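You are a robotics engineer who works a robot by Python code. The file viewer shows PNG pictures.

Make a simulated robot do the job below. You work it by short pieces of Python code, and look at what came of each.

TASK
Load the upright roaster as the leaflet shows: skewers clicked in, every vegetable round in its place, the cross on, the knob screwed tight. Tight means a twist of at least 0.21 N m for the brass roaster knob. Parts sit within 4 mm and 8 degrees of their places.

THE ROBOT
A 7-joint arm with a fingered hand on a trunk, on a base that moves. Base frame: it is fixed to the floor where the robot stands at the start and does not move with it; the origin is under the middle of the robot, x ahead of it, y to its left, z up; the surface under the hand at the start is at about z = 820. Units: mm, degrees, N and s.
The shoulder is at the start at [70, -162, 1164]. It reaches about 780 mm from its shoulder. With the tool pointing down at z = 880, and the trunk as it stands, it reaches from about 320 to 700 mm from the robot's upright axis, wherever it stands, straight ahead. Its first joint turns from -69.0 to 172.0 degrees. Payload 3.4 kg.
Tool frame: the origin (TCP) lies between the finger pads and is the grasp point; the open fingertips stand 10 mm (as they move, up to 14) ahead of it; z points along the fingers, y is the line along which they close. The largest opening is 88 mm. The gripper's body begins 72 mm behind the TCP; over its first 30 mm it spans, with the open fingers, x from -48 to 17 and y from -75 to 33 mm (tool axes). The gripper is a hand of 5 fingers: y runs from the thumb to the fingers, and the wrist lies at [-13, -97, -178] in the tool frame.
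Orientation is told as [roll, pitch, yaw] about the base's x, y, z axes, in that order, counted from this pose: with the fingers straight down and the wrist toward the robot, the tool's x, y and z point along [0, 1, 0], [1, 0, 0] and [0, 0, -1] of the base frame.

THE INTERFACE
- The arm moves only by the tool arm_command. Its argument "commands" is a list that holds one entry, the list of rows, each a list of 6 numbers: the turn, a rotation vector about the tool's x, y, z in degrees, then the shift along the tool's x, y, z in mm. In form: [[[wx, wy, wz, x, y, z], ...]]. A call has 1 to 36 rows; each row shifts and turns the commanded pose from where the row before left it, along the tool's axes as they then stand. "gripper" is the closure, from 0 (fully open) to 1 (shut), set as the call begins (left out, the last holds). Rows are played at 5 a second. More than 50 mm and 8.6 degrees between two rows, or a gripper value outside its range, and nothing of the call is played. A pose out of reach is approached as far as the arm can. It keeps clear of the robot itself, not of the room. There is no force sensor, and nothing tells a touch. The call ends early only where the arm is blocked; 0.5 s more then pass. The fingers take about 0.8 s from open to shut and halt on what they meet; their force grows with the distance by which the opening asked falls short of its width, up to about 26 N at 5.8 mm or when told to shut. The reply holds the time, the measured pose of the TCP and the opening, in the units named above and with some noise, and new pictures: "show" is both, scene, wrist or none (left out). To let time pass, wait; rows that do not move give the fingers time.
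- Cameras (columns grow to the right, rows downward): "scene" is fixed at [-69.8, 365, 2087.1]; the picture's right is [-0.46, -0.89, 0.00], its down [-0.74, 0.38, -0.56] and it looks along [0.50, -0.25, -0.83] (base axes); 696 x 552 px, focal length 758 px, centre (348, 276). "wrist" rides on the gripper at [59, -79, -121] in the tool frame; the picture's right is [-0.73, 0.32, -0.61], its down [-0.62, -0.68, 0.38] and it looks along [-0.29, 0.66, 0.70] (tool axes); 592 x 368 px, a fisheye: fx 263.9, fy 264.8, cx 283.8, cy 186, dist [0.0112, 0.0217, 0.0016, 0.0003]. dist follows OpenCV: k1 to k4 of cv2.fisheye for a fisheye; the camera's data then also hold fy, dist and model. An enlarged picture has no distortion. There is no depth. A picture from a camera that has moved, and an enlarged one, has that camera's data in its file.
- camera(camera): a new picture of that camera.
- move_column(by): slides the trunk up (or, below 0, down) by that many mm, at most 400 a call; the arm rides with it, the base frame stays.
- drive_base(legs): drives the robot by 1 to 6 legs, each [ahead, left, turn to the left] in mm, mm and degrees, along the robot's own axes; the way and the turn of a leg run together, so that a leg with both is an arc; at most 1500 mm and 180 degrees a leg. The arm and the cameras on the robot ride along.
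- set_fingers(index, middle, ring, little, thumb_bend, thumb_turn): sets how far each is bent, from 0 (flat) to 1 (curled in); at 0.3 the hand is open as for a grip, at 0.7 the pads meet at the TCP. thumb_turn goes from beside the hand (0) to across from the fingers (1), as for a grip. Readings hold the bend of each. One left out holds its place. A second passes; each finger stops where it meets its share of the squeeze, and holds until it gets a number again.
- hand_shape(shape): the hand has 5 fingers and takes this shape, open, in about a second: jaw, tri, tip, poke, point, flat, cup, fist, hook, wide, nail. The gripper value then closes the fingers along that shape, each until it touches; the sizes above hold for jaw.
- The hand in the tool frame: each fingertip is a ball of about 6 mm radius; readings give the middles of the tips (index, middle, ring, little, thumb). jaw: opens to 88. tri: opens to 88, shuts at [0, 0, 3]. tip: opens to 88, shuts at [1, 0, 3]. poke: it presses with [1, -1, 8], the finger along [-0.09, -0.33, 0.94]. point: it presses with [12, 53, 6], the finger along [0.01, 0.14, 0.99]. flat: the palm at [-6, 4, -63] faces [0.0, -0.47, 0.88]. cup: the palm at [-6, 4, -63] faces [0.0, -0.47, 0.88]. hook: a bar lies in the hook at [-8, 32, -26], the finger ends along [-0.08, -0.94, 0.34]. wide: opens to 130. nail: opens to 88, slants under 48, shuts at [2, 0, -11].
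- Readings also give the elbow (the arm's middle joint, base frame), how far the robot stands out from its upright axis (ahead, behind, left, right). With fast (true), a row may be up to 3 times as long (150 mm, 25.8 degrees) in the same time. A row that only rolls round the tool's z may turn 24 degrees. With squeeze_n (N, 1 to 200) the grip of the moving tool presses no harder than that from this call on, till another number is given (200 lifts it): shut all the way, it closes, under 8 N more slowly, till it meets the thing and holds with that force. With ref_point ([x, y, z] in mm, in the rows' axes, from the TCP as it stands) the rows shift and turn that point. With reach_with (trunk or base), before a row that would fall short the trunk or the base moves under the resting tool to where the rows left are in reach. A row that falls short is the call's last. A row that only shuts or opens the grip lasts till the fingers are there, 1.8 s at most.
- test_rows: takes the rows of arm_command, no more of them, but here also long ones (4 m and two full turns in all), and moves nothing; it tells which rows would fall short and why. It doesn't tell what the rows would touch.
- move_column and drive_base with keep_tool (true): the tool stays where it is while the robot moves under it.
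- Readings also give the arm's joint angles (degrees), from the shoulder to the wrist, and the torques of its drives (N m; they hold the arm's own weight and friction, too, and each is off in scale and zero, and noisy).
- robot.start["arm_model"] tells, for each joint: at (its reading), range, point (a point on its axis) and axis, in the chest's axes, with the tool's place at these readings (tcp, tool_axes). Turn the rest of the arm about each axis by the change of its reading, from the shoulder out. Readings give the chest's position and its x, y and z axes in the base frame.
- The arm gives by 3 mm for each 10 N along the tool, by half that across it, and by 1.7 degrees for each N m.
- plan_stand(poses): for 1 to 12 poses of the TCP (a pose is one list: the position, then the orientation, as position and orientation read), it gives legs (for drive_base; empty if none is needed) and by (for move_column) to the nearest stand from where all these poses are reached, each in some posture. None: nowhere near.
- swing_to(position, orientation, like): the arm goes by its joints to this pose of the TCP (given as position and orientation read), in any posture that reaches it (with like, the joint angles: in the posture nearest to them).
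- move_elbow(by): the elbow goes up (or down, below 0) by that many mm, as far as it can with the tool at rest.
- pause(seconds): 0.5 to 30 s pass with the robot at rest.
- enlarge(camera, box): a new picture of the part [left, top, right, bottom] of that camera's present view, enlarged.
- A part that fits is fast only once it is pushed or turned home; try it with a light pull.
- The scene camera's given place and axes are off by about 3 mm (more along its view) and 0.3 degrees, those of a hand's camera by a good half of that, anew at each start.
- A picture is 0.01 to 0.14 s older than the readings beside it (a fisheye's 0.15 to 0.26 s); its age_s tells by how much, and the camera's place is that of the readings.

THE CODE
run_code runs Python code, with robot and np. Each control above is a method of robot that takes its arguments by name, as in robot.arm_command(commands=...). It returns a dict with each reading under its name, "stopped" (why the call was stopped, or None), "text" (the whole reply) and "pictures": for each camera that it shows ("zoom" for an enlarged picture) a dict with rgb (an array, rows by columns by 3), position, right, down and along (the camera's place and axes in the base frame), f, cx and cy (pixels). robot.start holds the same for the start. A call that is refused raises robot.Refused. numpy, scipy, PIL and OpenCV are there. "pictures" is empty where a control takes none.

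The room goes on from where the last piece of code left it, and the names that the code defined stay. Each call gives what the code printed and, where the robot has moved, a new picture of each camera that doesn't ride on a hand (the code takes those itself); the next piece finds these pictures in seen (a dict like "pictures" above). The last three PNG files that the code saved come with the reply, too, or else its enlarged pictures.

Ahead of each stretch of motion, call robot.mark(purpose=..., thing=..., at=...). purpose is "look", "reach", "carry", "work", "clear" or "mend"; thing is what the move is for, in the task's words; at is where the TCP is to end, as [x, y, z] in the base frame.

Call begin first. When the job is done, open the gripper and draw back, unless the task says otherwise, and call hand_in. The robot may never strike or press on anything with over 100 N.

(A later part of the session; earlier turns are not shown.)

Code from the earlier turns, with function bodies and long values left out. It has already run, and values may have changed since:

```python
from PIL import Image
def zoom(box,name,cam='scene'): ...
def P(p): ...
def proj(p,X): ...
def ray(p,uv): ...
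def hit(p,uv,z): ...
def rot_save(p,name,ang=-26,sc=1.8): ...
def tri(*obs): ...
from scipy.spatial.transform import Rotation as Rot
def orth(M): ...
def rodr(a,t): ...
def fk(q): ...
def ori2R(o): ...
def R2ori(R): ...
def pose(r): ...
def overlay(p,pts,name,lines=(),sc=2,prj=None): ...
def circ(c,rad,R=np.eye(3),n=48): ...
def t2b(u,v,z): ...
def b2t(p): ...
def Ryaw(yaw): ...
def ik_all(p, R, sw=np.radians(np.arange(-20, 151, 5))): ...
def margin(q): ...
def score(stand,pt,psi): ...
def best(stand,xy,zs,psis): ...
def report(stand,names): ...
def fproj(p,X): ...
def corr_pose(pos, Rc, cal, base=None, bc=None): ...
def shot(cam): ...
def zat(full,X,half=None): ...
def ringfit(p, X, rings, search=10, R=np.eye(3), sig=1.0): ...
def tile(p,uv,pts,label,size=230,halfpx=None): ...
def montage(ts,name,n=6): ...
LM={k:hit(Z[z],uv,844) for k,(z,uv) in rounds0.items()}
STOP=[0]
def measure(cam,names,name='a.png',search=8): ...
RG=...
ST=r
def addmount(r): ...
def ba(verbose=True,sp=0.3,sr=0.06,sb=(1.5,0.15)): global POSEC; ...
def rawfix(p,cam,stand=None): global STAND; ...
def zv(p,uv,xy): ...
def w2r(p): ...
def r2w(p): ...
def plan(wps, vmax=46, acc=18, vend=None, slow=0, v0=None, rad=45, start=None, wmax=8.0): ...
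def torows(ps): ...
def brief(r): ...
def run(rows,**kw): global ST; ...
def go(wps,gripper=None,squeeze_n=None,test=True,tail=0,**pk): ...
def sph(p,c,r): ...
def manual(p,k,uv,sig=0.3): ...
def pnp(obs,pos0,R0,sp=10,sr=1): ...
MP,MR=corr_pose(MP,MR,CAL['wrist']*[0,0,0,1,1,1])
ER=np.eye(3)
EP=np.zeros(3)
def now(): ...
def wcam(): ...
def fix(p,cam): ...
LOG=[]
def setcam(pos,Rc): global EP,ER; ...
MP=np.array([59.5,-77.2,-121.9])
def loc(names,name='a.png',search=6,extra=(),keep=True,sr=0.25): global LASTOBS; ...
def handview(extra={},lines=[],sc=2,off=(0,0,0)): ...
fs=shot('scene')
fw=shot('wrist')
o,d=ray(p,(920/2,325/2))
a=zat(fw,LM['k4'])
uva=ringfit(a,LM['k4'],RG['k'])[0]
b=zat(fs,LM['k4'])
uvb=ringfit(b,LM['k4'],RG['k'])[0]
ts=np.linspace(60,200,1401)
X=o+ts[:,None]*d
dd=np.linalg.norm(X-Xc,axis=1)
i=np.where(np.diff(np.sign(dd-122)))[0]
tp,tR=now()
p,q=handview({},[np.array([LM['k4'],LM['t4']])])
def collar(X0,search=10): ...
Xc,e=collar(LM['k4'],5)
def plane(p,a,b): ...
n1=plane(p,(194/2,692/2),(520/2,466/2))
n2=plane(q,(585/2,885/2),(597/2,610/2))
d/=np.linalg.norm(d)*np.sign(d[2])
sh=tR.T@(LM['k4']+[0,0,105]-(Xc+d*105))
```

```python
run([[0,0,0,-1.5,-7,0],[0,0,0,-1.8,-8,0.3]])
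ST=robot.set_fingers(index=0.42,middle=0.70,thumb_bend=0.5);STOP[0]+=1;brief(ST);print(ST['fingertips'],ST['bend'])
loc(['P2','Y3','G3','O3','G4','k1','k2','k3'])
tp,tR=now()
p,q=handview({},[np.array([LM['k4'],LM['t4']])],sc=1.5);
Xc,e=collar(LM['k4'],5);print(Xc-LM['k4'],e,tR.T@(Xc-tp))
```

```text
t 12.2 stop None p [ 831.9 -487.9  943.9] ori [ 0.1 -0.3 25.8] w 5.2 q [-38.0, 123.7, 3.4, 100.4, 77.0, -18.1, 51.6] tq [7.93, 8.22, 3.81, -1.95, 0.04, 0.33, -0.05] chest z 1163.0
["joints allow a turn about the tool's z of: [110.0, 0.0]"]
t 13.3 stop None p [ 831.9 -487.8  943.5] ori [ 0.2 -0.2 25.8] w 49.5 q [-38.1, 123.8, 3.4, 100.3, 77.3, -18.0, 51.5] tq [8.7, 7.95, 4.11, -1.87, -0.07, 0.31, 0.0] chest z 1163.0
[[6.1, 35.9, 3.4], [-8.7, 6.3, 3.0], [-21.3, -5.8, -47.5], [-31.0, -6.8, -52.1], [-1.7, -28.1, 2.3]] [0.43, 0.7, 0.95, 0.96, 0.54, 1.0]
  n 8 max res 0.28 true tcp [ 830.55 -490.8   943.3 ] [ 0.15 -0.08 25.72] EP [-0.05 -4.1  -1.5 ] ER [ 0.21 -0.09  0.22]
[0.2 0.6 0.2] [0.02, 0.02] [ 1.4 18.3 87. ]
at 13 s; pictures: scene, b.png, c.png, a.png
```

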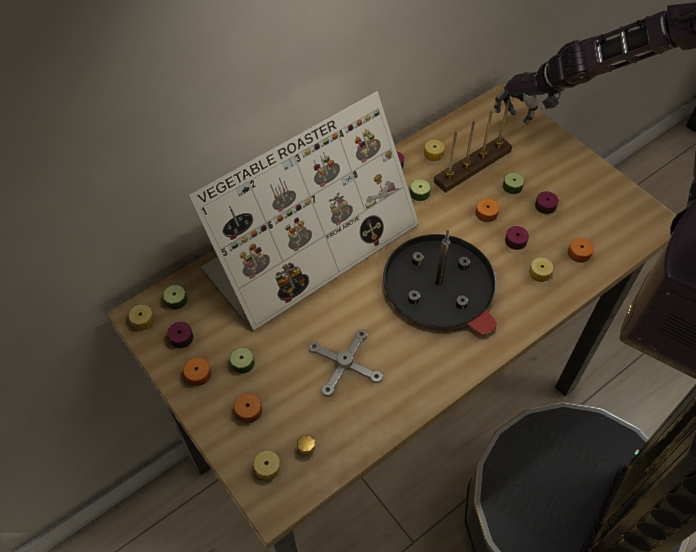

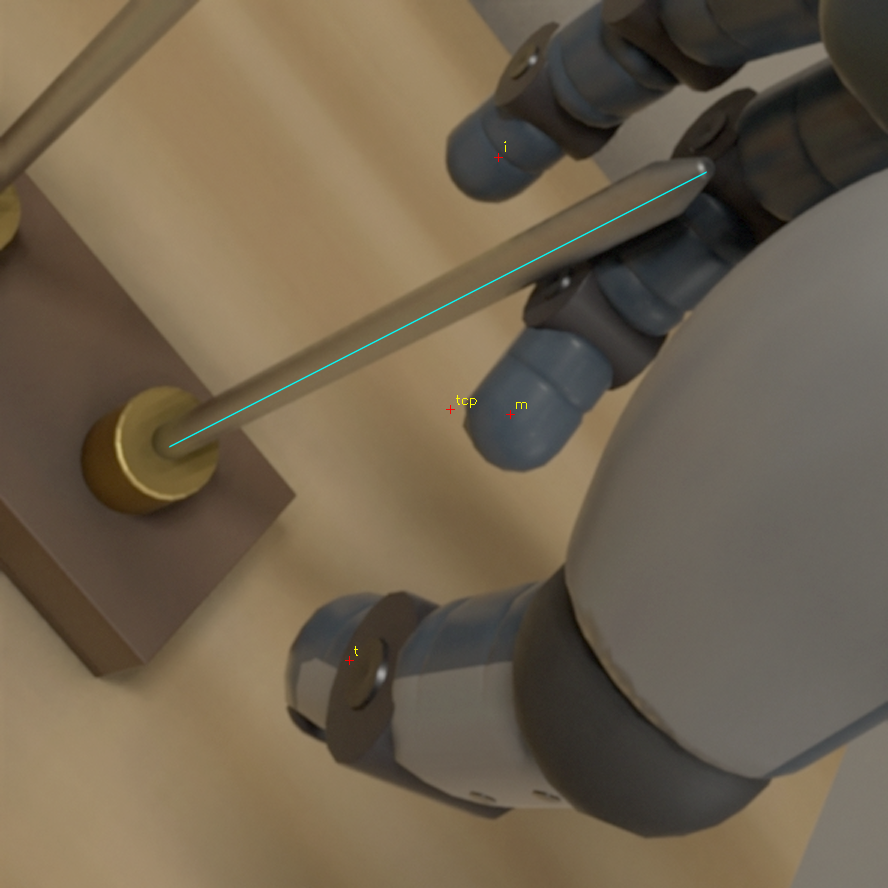

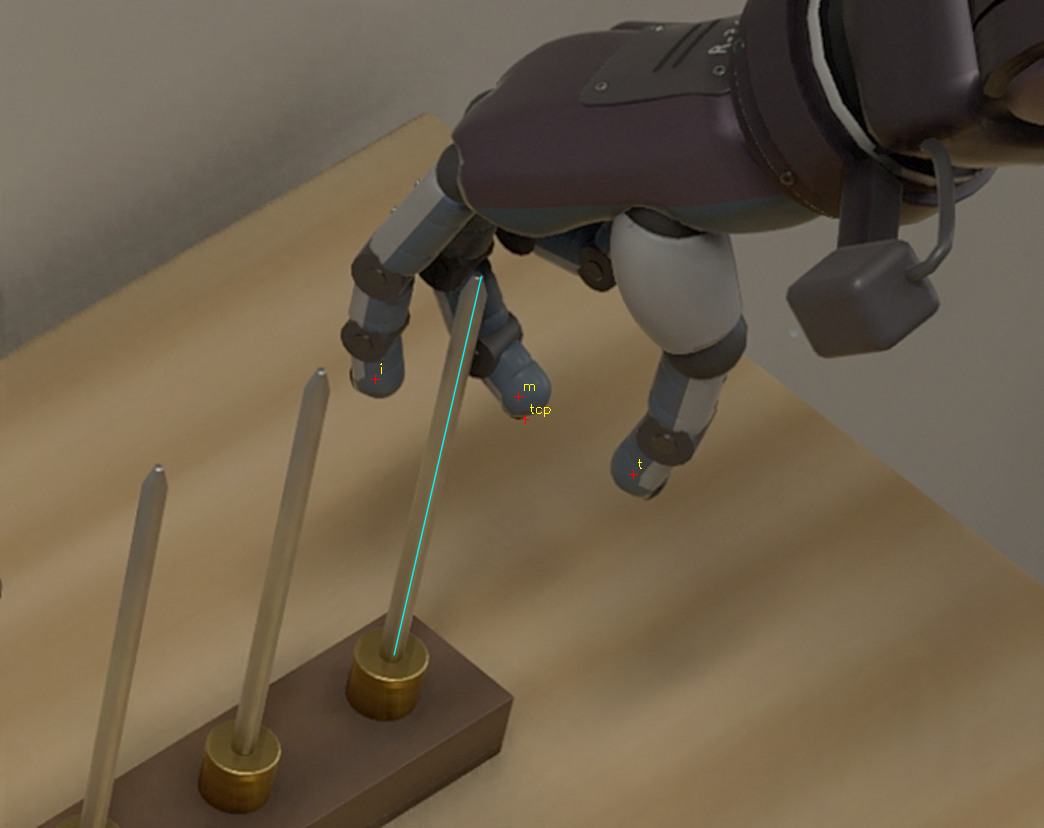

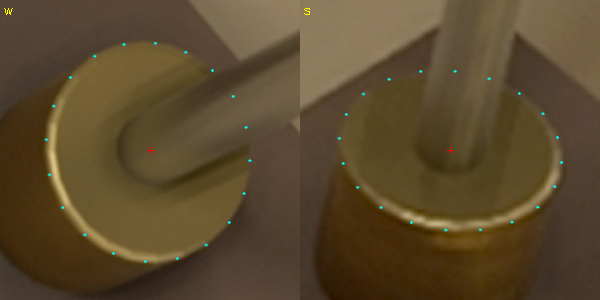

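```python
ST=robot.hand_shape(shape='tip');STOP[0]+=1;brief(ST);print(ST['fingertips'],ST['bend'])
loc(['P2','Y3','G3','O3','G4','k1','k2','k3'])
tp,tR=now()
p,q=handview({},[np.array([LM['k4'],LM['t4']])],sc=1.5);
Xc,e=collar(LM['k4'],5);print(Xc-LM['k4'],e,tR.T@(Xc-tp))
```

```text
t 14.2 stop None p [ 830.6 -490.8  943.4] ori [ 0.2 -0.1 25.7] w 80.8 q [-38.0, 123.8, 3.4, 100.3, 77.3, -18.0, 51.5] tq [8.6, 7.65, 4.0, -1.95, -0.06, 0.31, 0.01] chest z 1163.0
[[1.1, 49.3, 2.0], [-8.4, -4.6, -37.4], [-21.3, -5.8, -47.5], [-31.0, -6.8, -52.1], [-0.2, -49.3, 0.4]] [0.3, 0.92, 0.95, 0.96, 0.36, 0.98]
  n 8 max res 0.41 true tcp [ 830.57 -490.72  943.38] [ 0.15 -0.07 25.71] EP [-0.03 -4.02 -1.52] ER [ 0.2  -0.09  0.21]
[0.2 0.6 0.2] [0.01, 0.01] [ 1.4 18.2 87. ]
at 19 s; pictures: scene, b.png, c.png, a.png
```

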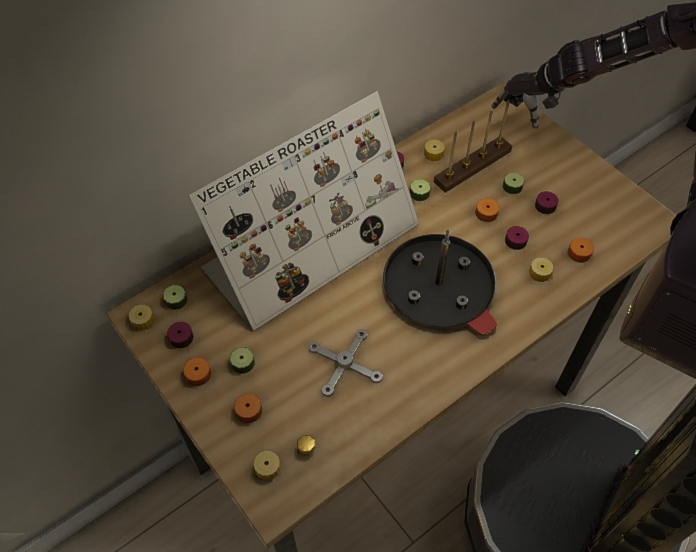

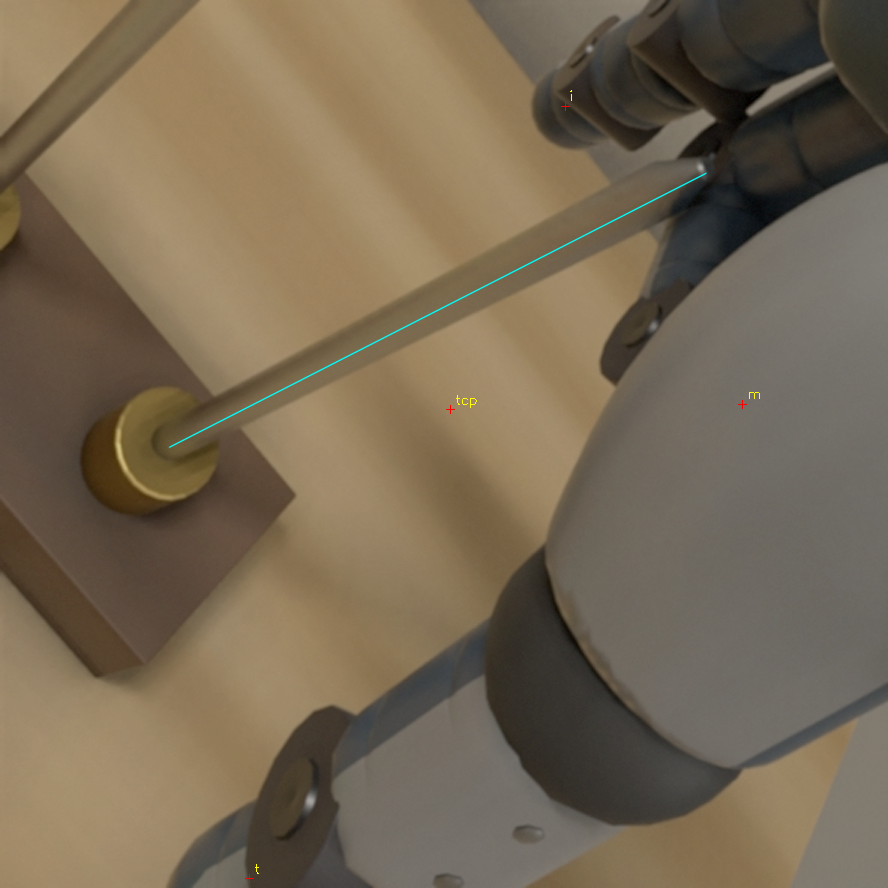

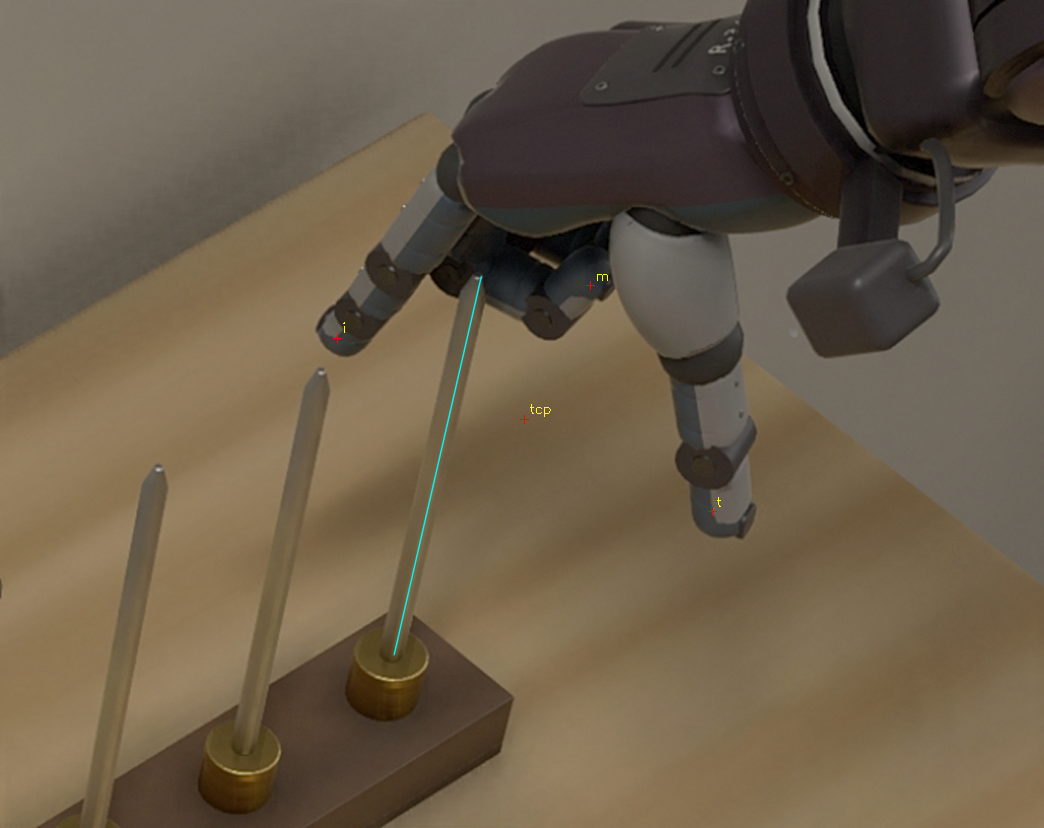

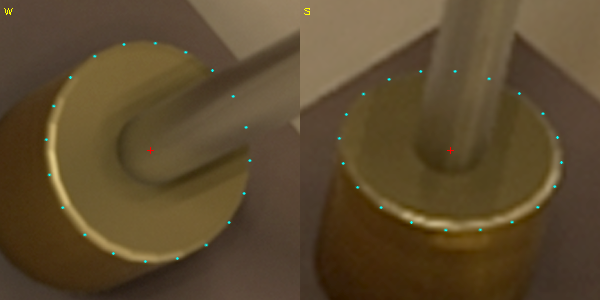

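```python
robot.mark(purpose='reach',thing='skewer',at=[846,-482,958])
KX=Xc.copy()
T=np.array([KX[0],KX[1],958.])-Ryaw(25.7)@[0.8,0,0]
go([(tp+[0,0,12],25.7,10),(T,25.7)],gripper=0.68,vmax=14,tail=1);print(ST['fingertips'],ST['bend'])
loc(['P2','Y3','G3','O3','G4','k1','k2','k3'])
tp,tR=now();print(tR.T@(KX+[0,0,100]-tp))
p,q=handview({},[np.array([KX,KX+[0,0,122]])],sc=1.5);
```

```text
t 19.9 stop None p [ 844.9 -484.6  958.1] ori [ 0.1 -0.1 25.6] w 30.1 q [-39.2, 127.5, 4.2, 96.3, 90.6, -17.0, 41.3] tq [9.62, 8.02, 3.81, -2.15, -0.1, 0.4, 0.04] chest z 1162.7
["joints allow a turn about the tool's z of: [0.0, 0.0]"]
   rows 4 err [-1.9 -2.6  0.1]
[[-0.4, 19.5, 3.1], [-6.1, -2.7, -39.5], [-21.3, -5.8, -47.5], [-31.0, -6.8, -52.1], [0.3, -20.8, 2.3]] [0.58, 0.93, 0.95, 0.96, 0.56, 1.0]
  n 7 max res 0.23 true tcp [ 846.48 -482.79  958.01] [ 0.15 -0.09 25.71] EP [ 1.58 -2.19 -1.59] ER [ 0.21 -0.11  0.31]
[1.4 0.6 1.7]
at 20 s; pictures: scene, a.png, b.png, c.png
```

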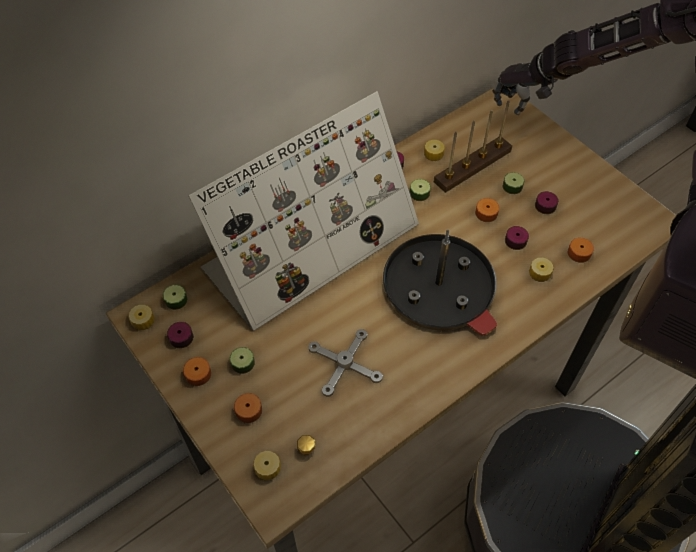

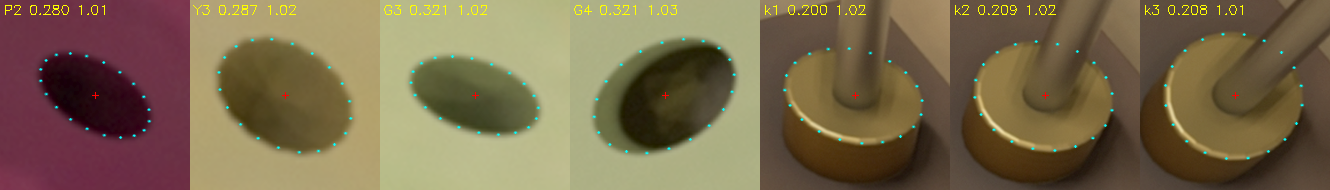

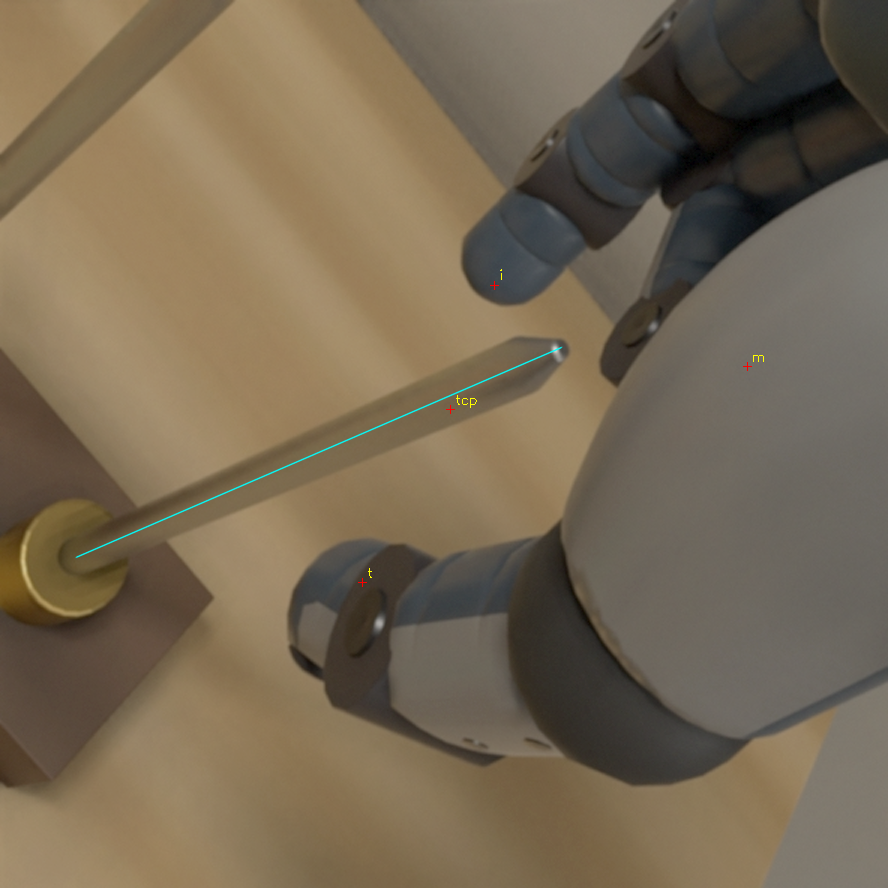

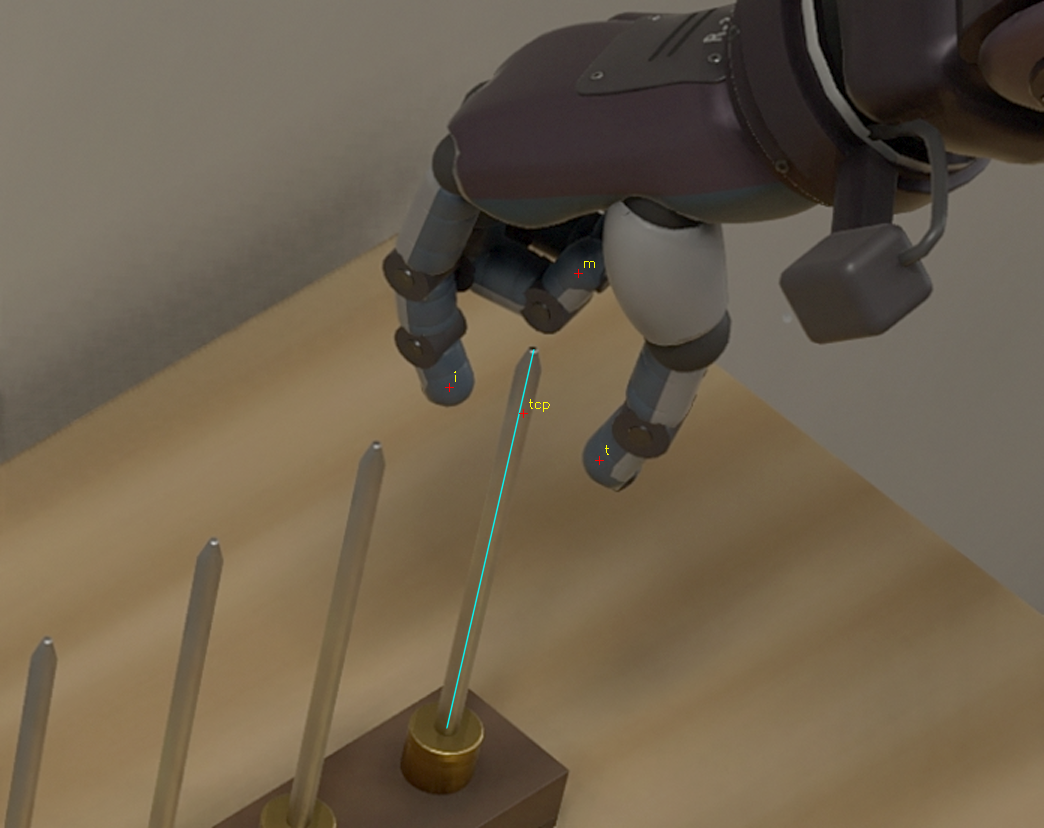

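```python
CUR=list(now())
def now(): return CUR[0].copy(),CUR[1].copy()
def setcam(pos,Rc):
    global ER,EP
    R=Rc.T@MR;p=pos-R@MP;p0,R0=pose(ST);EP=p-p0;ER=R@R0.T;d=p-CUR[0];CUR[0]=p;CUR[1]=R
    LOG.append((STOP[0],p0,R2ori(R0),EP.copy(),np.degrees(Rot.from_matrix(ER).as_rotvec())))
    with np.printoptions(precision=2): print('true tcp',p,R2ori(R),'vs expected',d,'EP',EP)
def brief(r):
    p,R=pose(r);print('t',r['time'],'stop',r['stopped'],'read-exp',p+EP-CUR[0],'ori',r['orientation'],'w',r['grip_width'],'q',r['joint angles'],'tq',r['joint torques'],'cz',r['chest position'][2])
    ex=[l for l in r['text'].split('\n') if l.split(':')[0] not in ("joints allow a turn about the tool's z of",'time','position','orientation','grip_width','shape','bend','fingertips','joint angles','joint torques','elbow','trunk travel left (down, up)','robot x, y, heading','stands out','chest position','chest axes')]
    if ex: print(ex)
def run(rows,**kw):
    global ST
    ST=robot.arm_command(commands=[rows],**kw);STOP[0]+=1
    for w in rows:
        CUR[0]=CUR[0]+CUR[1]@np.array(w[3:],float);CUR[1]=CUR[1]@Rot.from_rotvec(np.radians(w[:3])).as_matrix()
    brief(ST)
    if ST['stopped']:
        p,R=pose(ST);CUR[0]=p+EP;CUR[1]=ER@R;raise RuntimeError('stopped: %s'%ST['stopped'])
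    return ST
def go(wps,gripper=None,squeeze_n=None,test=True,tail=0,head=0,**pk):
    rows=[[0]*6]*head+torows(plan(wps,**pk))+[[0]*6]*tail
    if test:
        t=robot.test_rows(commands=[rows])['text']
        if 'every row is in reach' not in t: print('TEST:',t);raise RuntimeError('would fall short')
    kw={}
    if gripper is not None: kw['gripper']=gripper
    if squeeze_n is not None: kw['squeeze_n']=squeeze_n
    return run(rows,**kw)
run([[0,0,0,1.1,1.3,0],[0]*6],gripper=1.0,squeeze_n=16);print(ST['fingertips'],ST['bend'])
loc(['P2','Y3','G3','O3','G4','k1','k2','k3'])
tp,tR=now();print(tR.T@(KX+[0,0,100]-tp))
p,q=handview({},[np.array([KX,KX+[0,0,122]])],sc=1.5);
Xc,e=collar(LM['k4'],5);print(Xc-LM['k4'],e,tR.T@(Xc-tp))
```

```text
t 20.9 stop None read-exp [1.3 0.  0.3] ori [0.0, 0.1, 25.4] w 2.8 q [-39.6, 127.7, 4.5, 96.1, 90.6, -16.9, 41.5] tq [9.02, 7.53, 3.82, -2.17, -0.04, 0.38, -0.04] cz 1162.7
[[0.4, 5.9, 4.0], [-6.1, -2.7, -39.5], [-20.8, -6.1, -45.9], [-31.0, -6.8, -52.1], [0.6, -9.7, 3.3]] [0.68, 0.93, 0.95, 0.96, 0.67, 1.0]
  n 7 max res 0.31 true tcp [ 847.29 -480.98  958.02] [ 0.14 -0.1  25.71] vs expected [0.12 0.25 0.  ] EP [ 0.39 -1.98 -1.88]
[ 0.1 -1.   1.7]
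[0.  0.7 0.3] [0.19, 0.19] [ -0.1  -1.3 101.6]
at 21 s; pictures: scene, b.png, c.png, a.png
```

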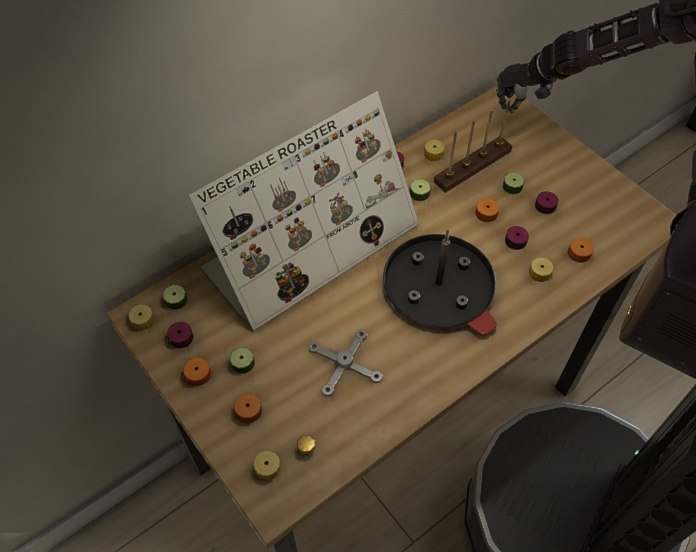

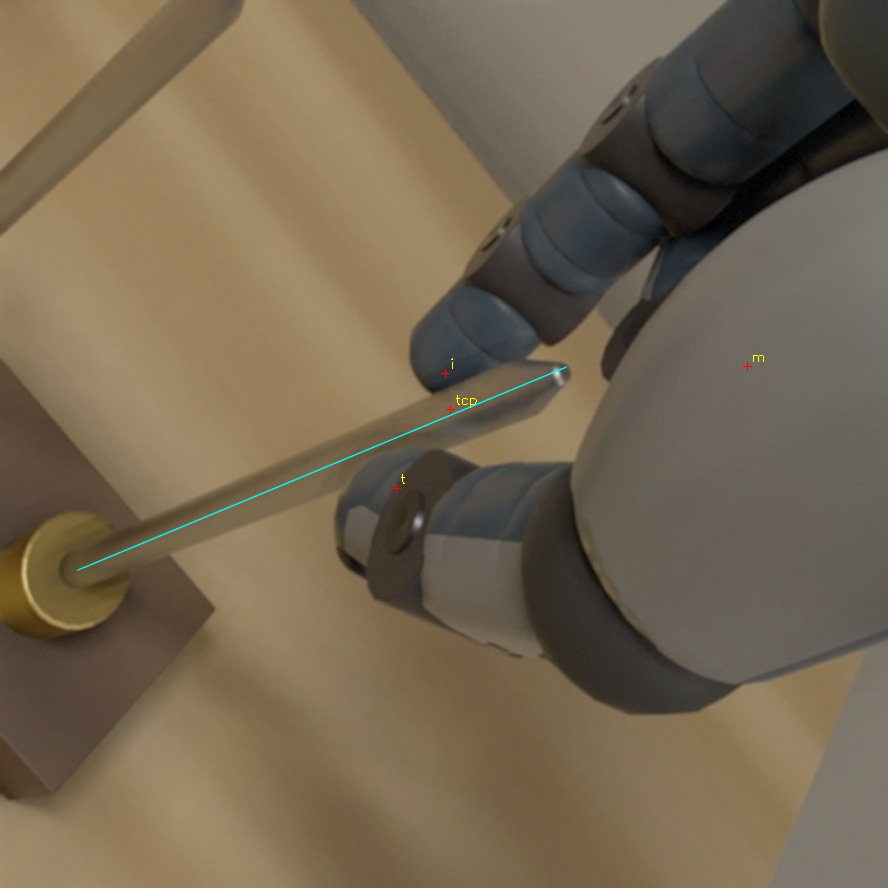

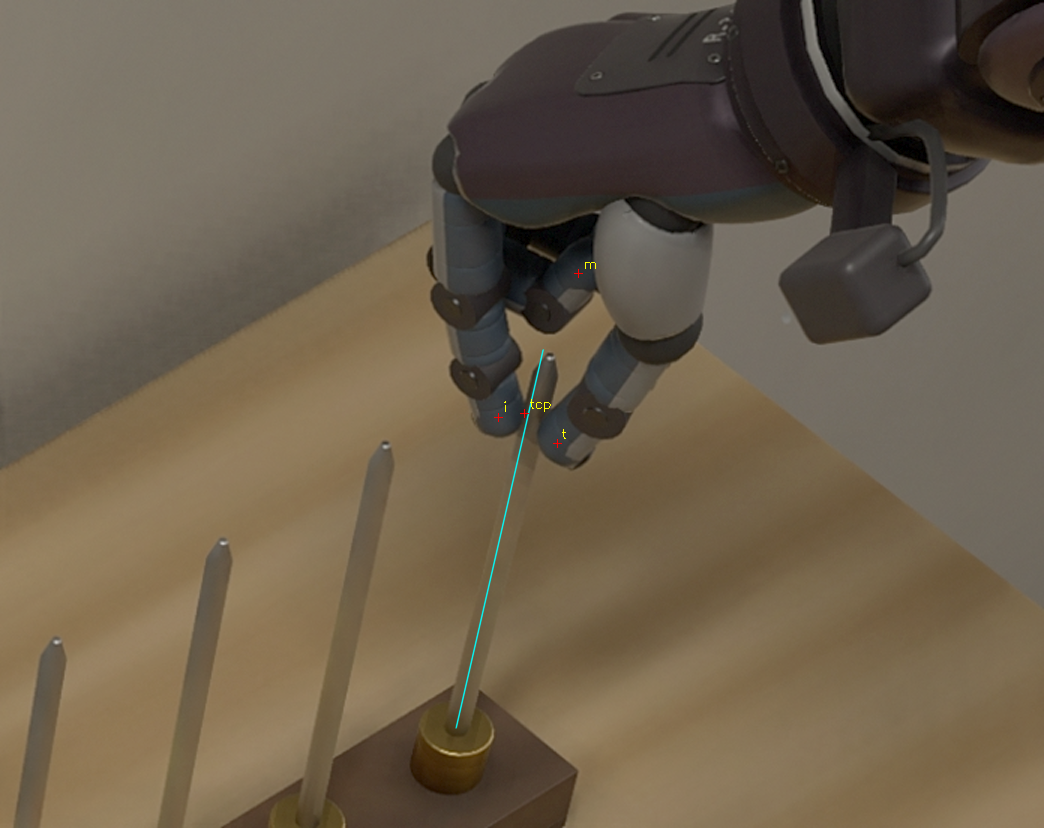

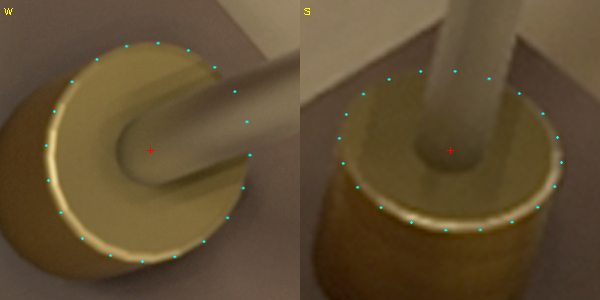

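```python
robot.mark(purpose='carry',thing='skewer',at=[float(LM['sW'][0]),float(LM['sW'][1]),961])
go([(tp+[0,0,42],None)],vmax=16,acc=8)
loc(['P2','Y3','G3','O3','G4','k1','k2','k3'])
tp,tR=now();print(ST['fingertips'])
Xc,e=collar(tp+tR@[0,-1.3,101.6],12);print(Xc-LM['k4'],e,tR.T@(Xc-tp))
p,q=handview({},[np.array([Xc-[0,0,25],Xc+[0,0,122]]),circ(Xc-[0,0,13],9),circ(Xc-[0,0,25],3.5)],sc=1.5,off=(0,0,-60));
```

```text
t 22.2 stop None read-exp [-1.3  0.8 -1. ] ori [-0.2, 0.5, 25.6] w 0.0 q [-32.8, 125.9, 6.5, 96.3, 98.8, -25.2, 31.9] tq [8.5, 7.8, 4.49, -2.6, 0.02, 0.33, -0.03] cz 1162.7
  n 8 max res 0.39 true tcp [ 846.24 -481.54 1000.2 ] [-0.11  0.31 25.8 ] vs expected [-1.06 -0.56  0.18] EP [ 0.64 -3.34 -0.7 ]
[[3.0, -7.8, -0.7], [-6.9, -3.9, -41.2], [-21.9, -6.0, -48.7], [-30.0, -7.4, -54.1], [-6.0, 1.9, -1.1]]
[-11.5   2.6  37.4] [0.61, 0.61] [  7.2  -8.9 106.7]
at 27 s; pictures: scene, a.png, b.png, c.png
```

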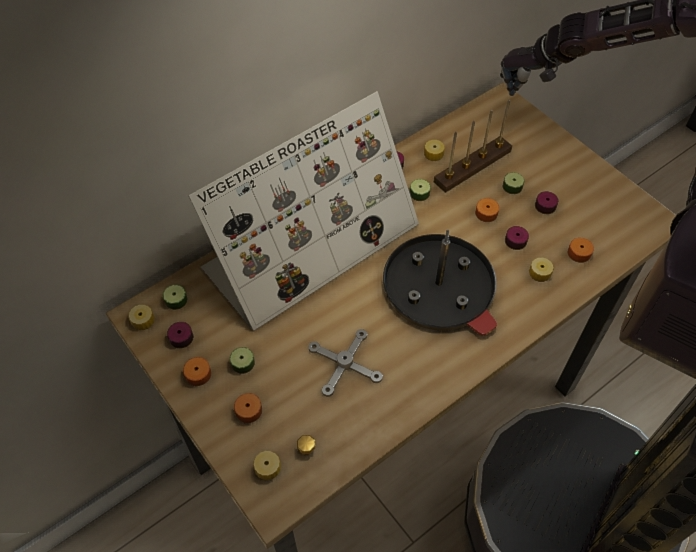

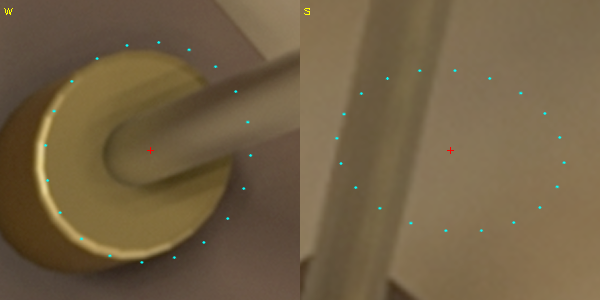

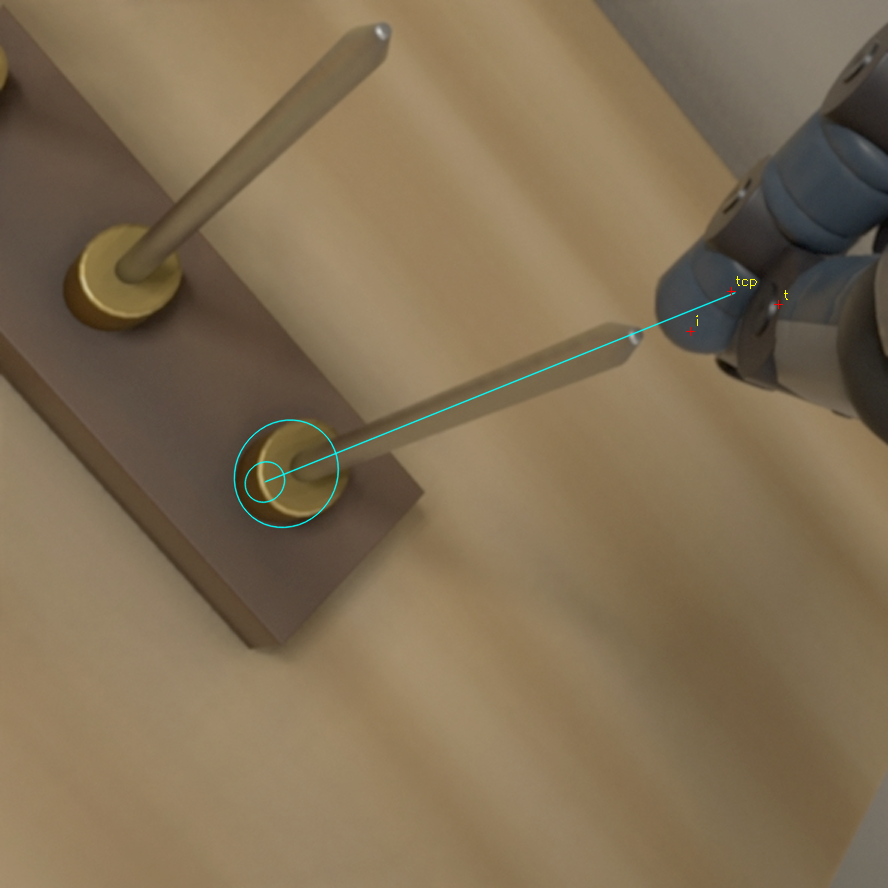

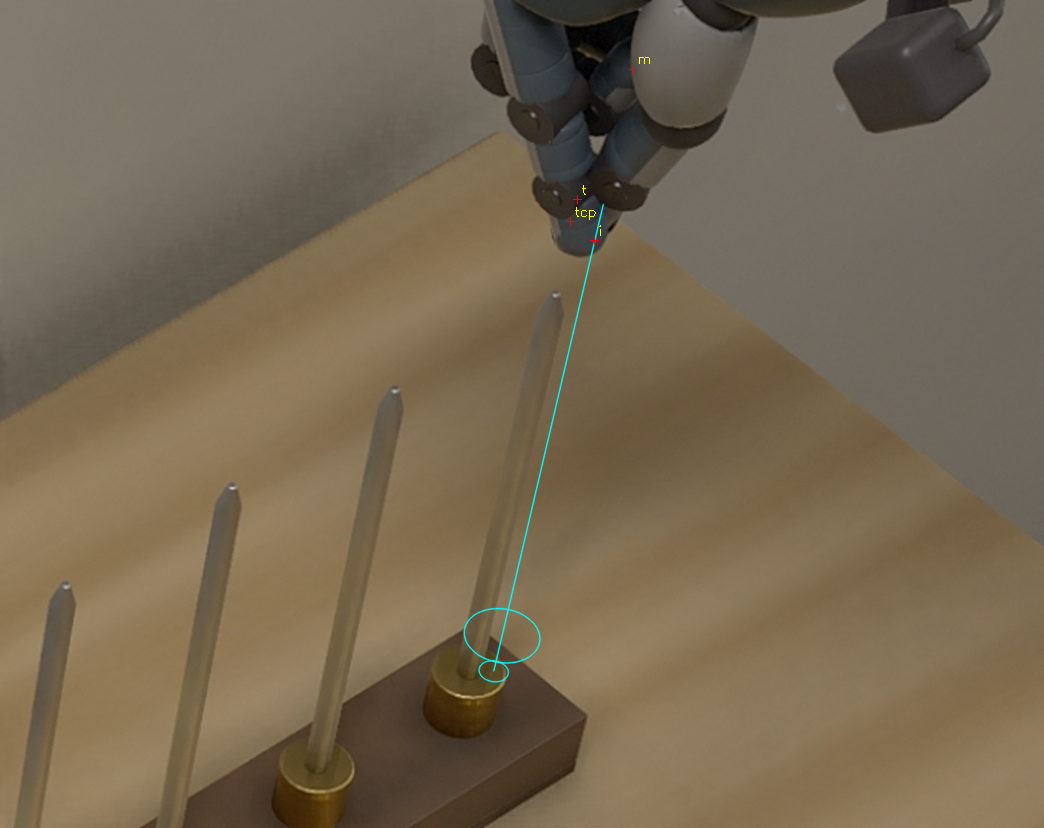

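```python
robot.mark(purpose='mend',thing='skewer',at=[846,-482,930])
ST=robot.hand_shape(shape='tri');STOP[0]+=1
Xc,e=collar(LM['k4'],5);print(Xc-LM['k4'],e);KX=Xc.copy()
T=np.array([KX[0],KX[1],930.])-Ryaw(25.7)@[0,0.8,0]
go([(T,25.7)],gripper=0.65,vmax=22,acc=10);print(ST['fingertips'],ST['bend'])
loc(['P2','Y3','G3','O3','G4','k1','k2','k3'])
tp,tR=now();print(tR.T@(KX+[0,0,74]-tp))
p,q=handview({},[np.array([KX,KX+[0,0,122]])],sc=1.5);
```

```text
[ 0.  -0.3  0.3] [0.12, 0.12]
t 29.3 stop None read-exp [ 1.3 -0.9 -0.2] ori [0.0, 0.1, 25.7] w 29.5 q [-44.4, 128.1, 4.2, 95.6, 79.8, -13.0, 52.4] tq [9.85, 6.51, 3.63, -2.03, -0.06, 0.24, 0.01] cz 1163.2
[[6.6, 18.5, 2.5], [-8.5, 19.6, 3.1], [-21.1, -5.7, -47.3], [-29.6, -7.6, -51.7], [-0.4, -18.9, 2.1]] [0.58, 0.58, 0.95, 0.96, 0.57, 1.0]
  n 7 max res 0.31 true tcp [ 845.4  -482.8   929.45] [ 0.13 -0.06 25.72] vs expected [-0.09 -0.22 -0.55] EP [-0.8  -2.7  -1.05]
[ 0.2  1.  -0.9]
at 29 s; pictures: scene, a.png, b.png, c.png
```

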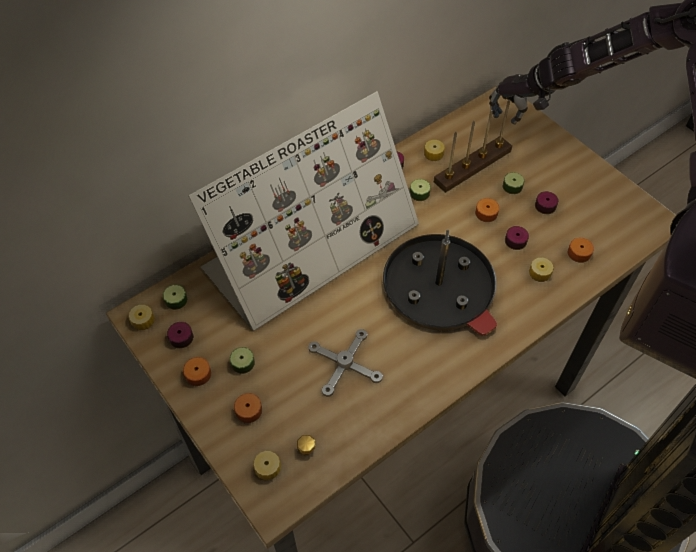

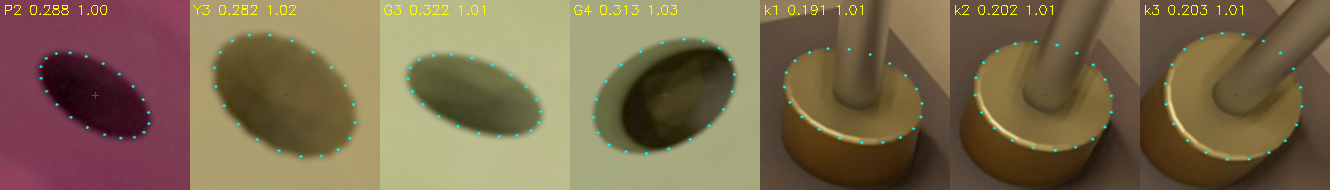

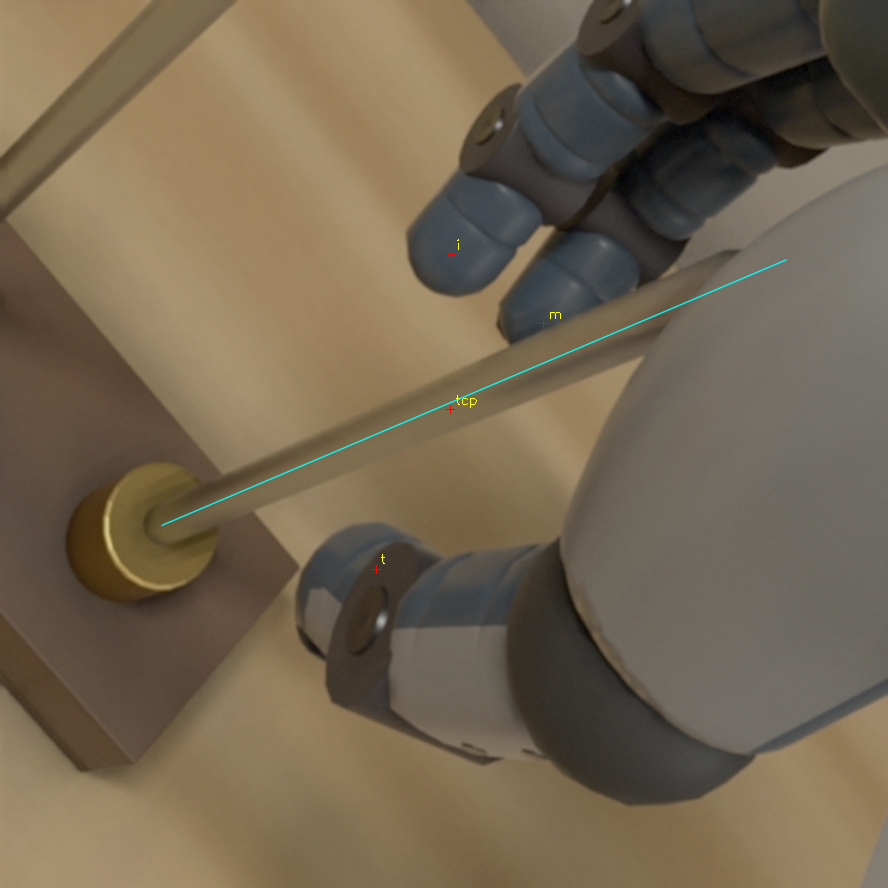

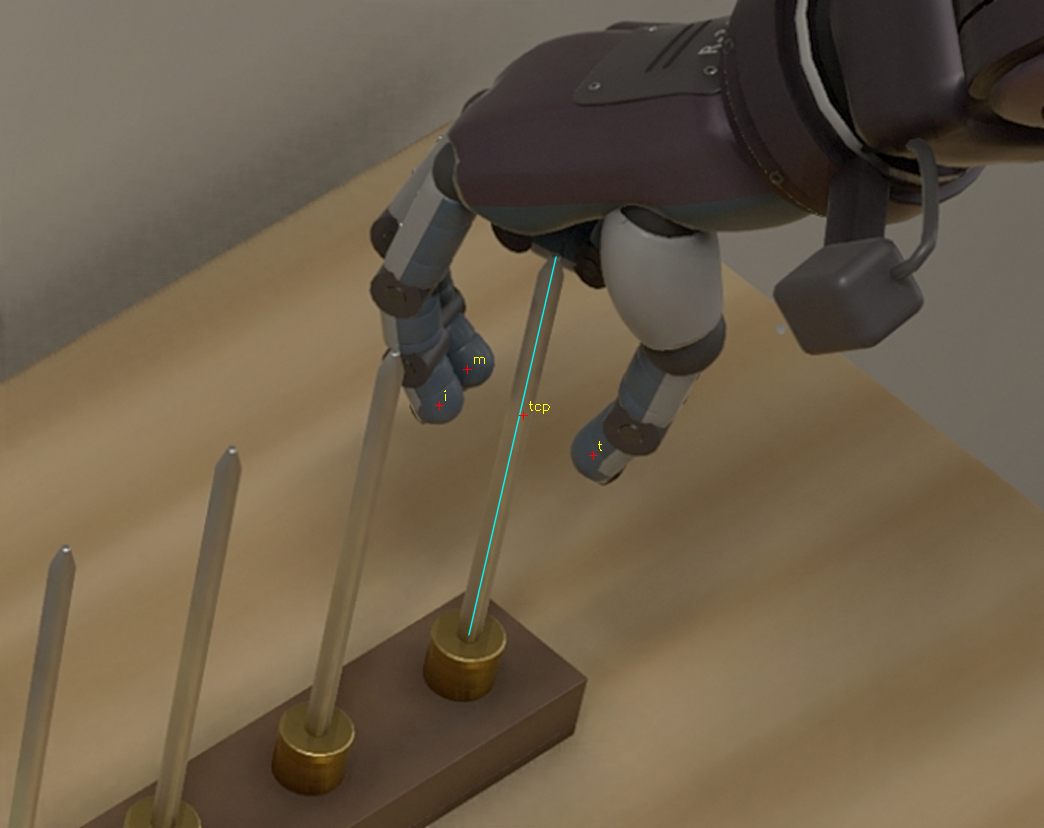

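```python
run([[0]*6],gripper=1.0,squeeze_n=6);print(ST['fingertips'],ST['bend'])
loc(['P2','Y3','G3','O3','G4','k1','k2','k3'])
tp,tR=now()
p,q=handview({},[np.array([KX,KX+[0,0,122]])],sc=1.5);
Xc,e=collar(LM['k4'],5);print(Xc-LM['k4'],e,tR.T@(Xc-tp))
```

```text
t 30.9 stop None read-exp [-0.2 -0.2 -0.1] ori [0.0, 0.1, 25.7] w 0.0 q [-44.4, 128.0, 4.2, 95.7, 79.6, -13.1, 52.5] tq [9.29, 6.74, 3.87, -2.35, -0.06, 0.35, 0.03] cz 1163.2
[[7.9, 0.4, 2.6], [-6.9, 5.5, 3.0], [-20.9, -6.5, -48.1], [-29.9, -7.1, -53.0], [1.2, -3.7, 1.6]] [0.71, 0.7, 0.96, 0.97, 0.7, 1.0]
  n 7 max res 0.32 true tcp [ 845.06 -482.62  929.89] [ 0.18 -0.1  25.78] vs expected [-0.34  0.17  0.44] EP [-0.94 -2.32 -0.51]
[ 0.6 -0.4 -0.5] [0.11, 0.11] [-0.8  1.5 74.3]
at 31 s; pictures: scene, b.png, c.png, a.png
```

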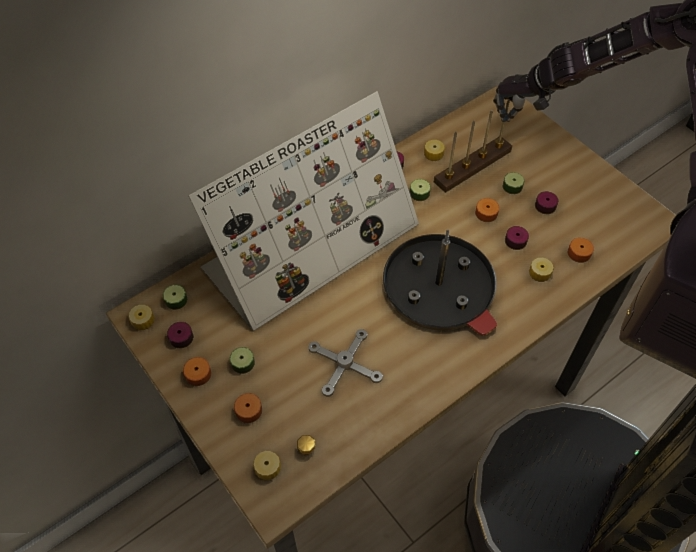

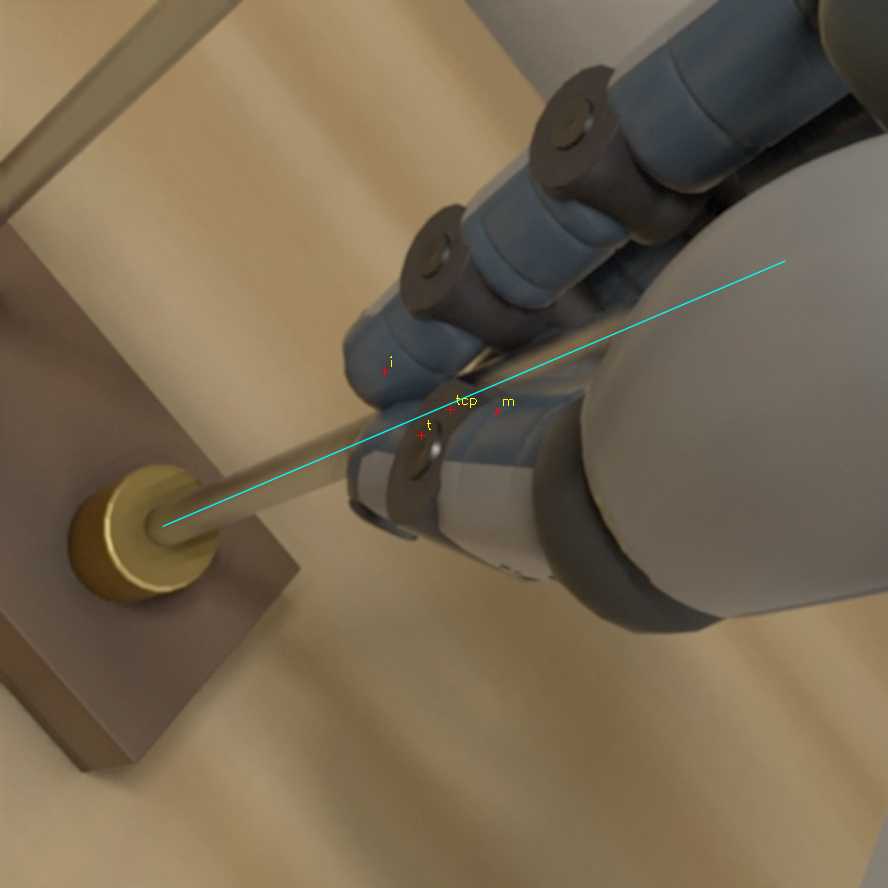

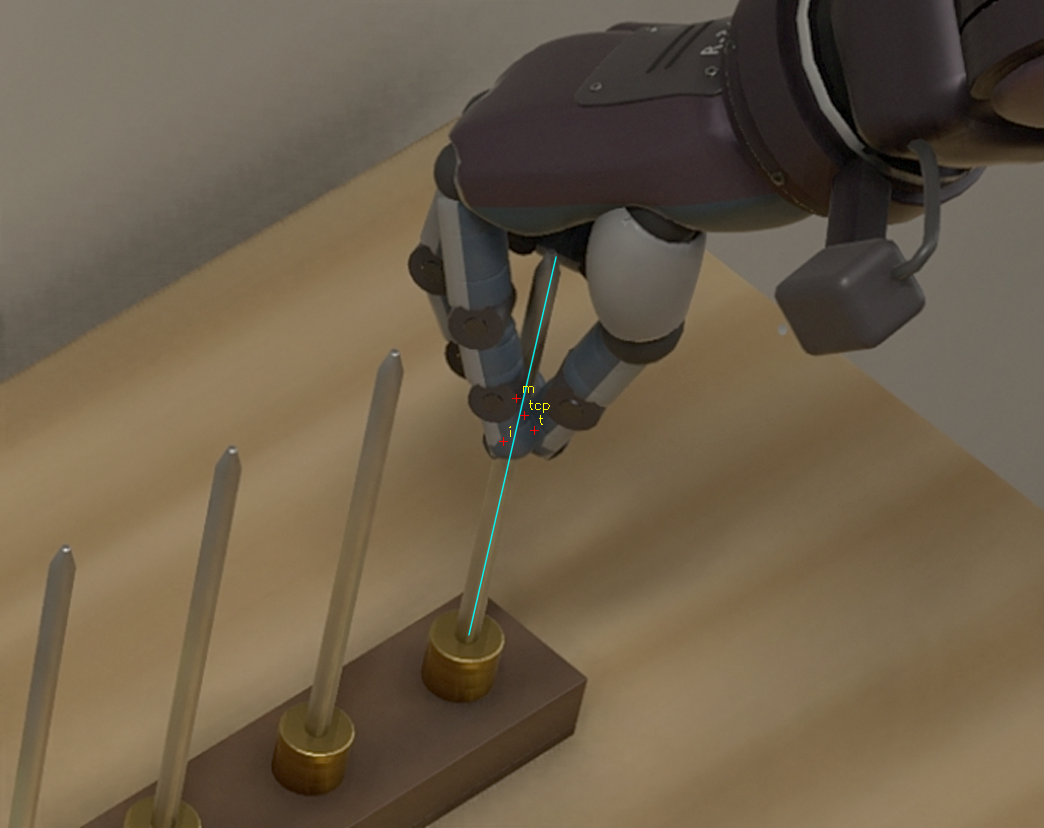

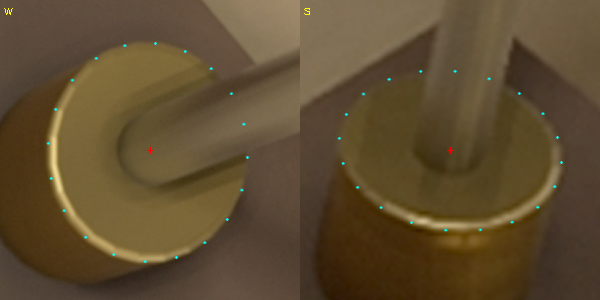

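```python
robot.mark(purpose='carry',thing='skewer',at=[float(LM['sW'][0]),float(LM['sW'][1]),933])
go([(tp+[0,0,30],None)],vmax=10,acc=6)
loc(['P2','Y3','G3','O3','G4','k1','k2','k3'])
tp,tR=now();print(ST['fingertips'])
Xc,e=collar(tp+tR@[-0.8,1.5,74.3],12);print(Xc-LM['k4'],e,tR.T@(Xc-tp))
p,q=handview({},[np.array([Xc-[0,0,25],Xc+[0,0,122]]),circ(Xc-[0,0,13],9),circ(Xc-[0,0,25],3.5)],sc=1.5,off=(0,0,-30));
```

```text
t 32.4 stop None read-exp [-0.6 -0.   1.4] ori [0.1, 0.1, 25.7] w 0.0 q [-38.9, 128.9, 2.6, 96.0, 93.4, -15.4, 39.7] tq [9.63, 7.2, 4.13, -2.7, 0.03, 0.34, -0.05] cz 1165.1
  n 7 max res 0.27 true tcp [ 846.52 -483.09  959.72] [ 0.2  -0.1  25.74] vs expected [ 1.46 -0.47 -0.16] EP [ 1.12 -2.79 -2.08]
[[7.5, 0.7, 2.2], [-8.0, 2.3, 2.3], [-21.1, -4.2, -55.7], [-31.0, -5.2, -58.9], [-0.4, -1.1, 1.5]]
[ 1.1  5.4 22.7] [3.58, 3.58] [ 5.3  3.4 80.9]
at 32 s; pictures: scene, a.png, b.png, c.png
```

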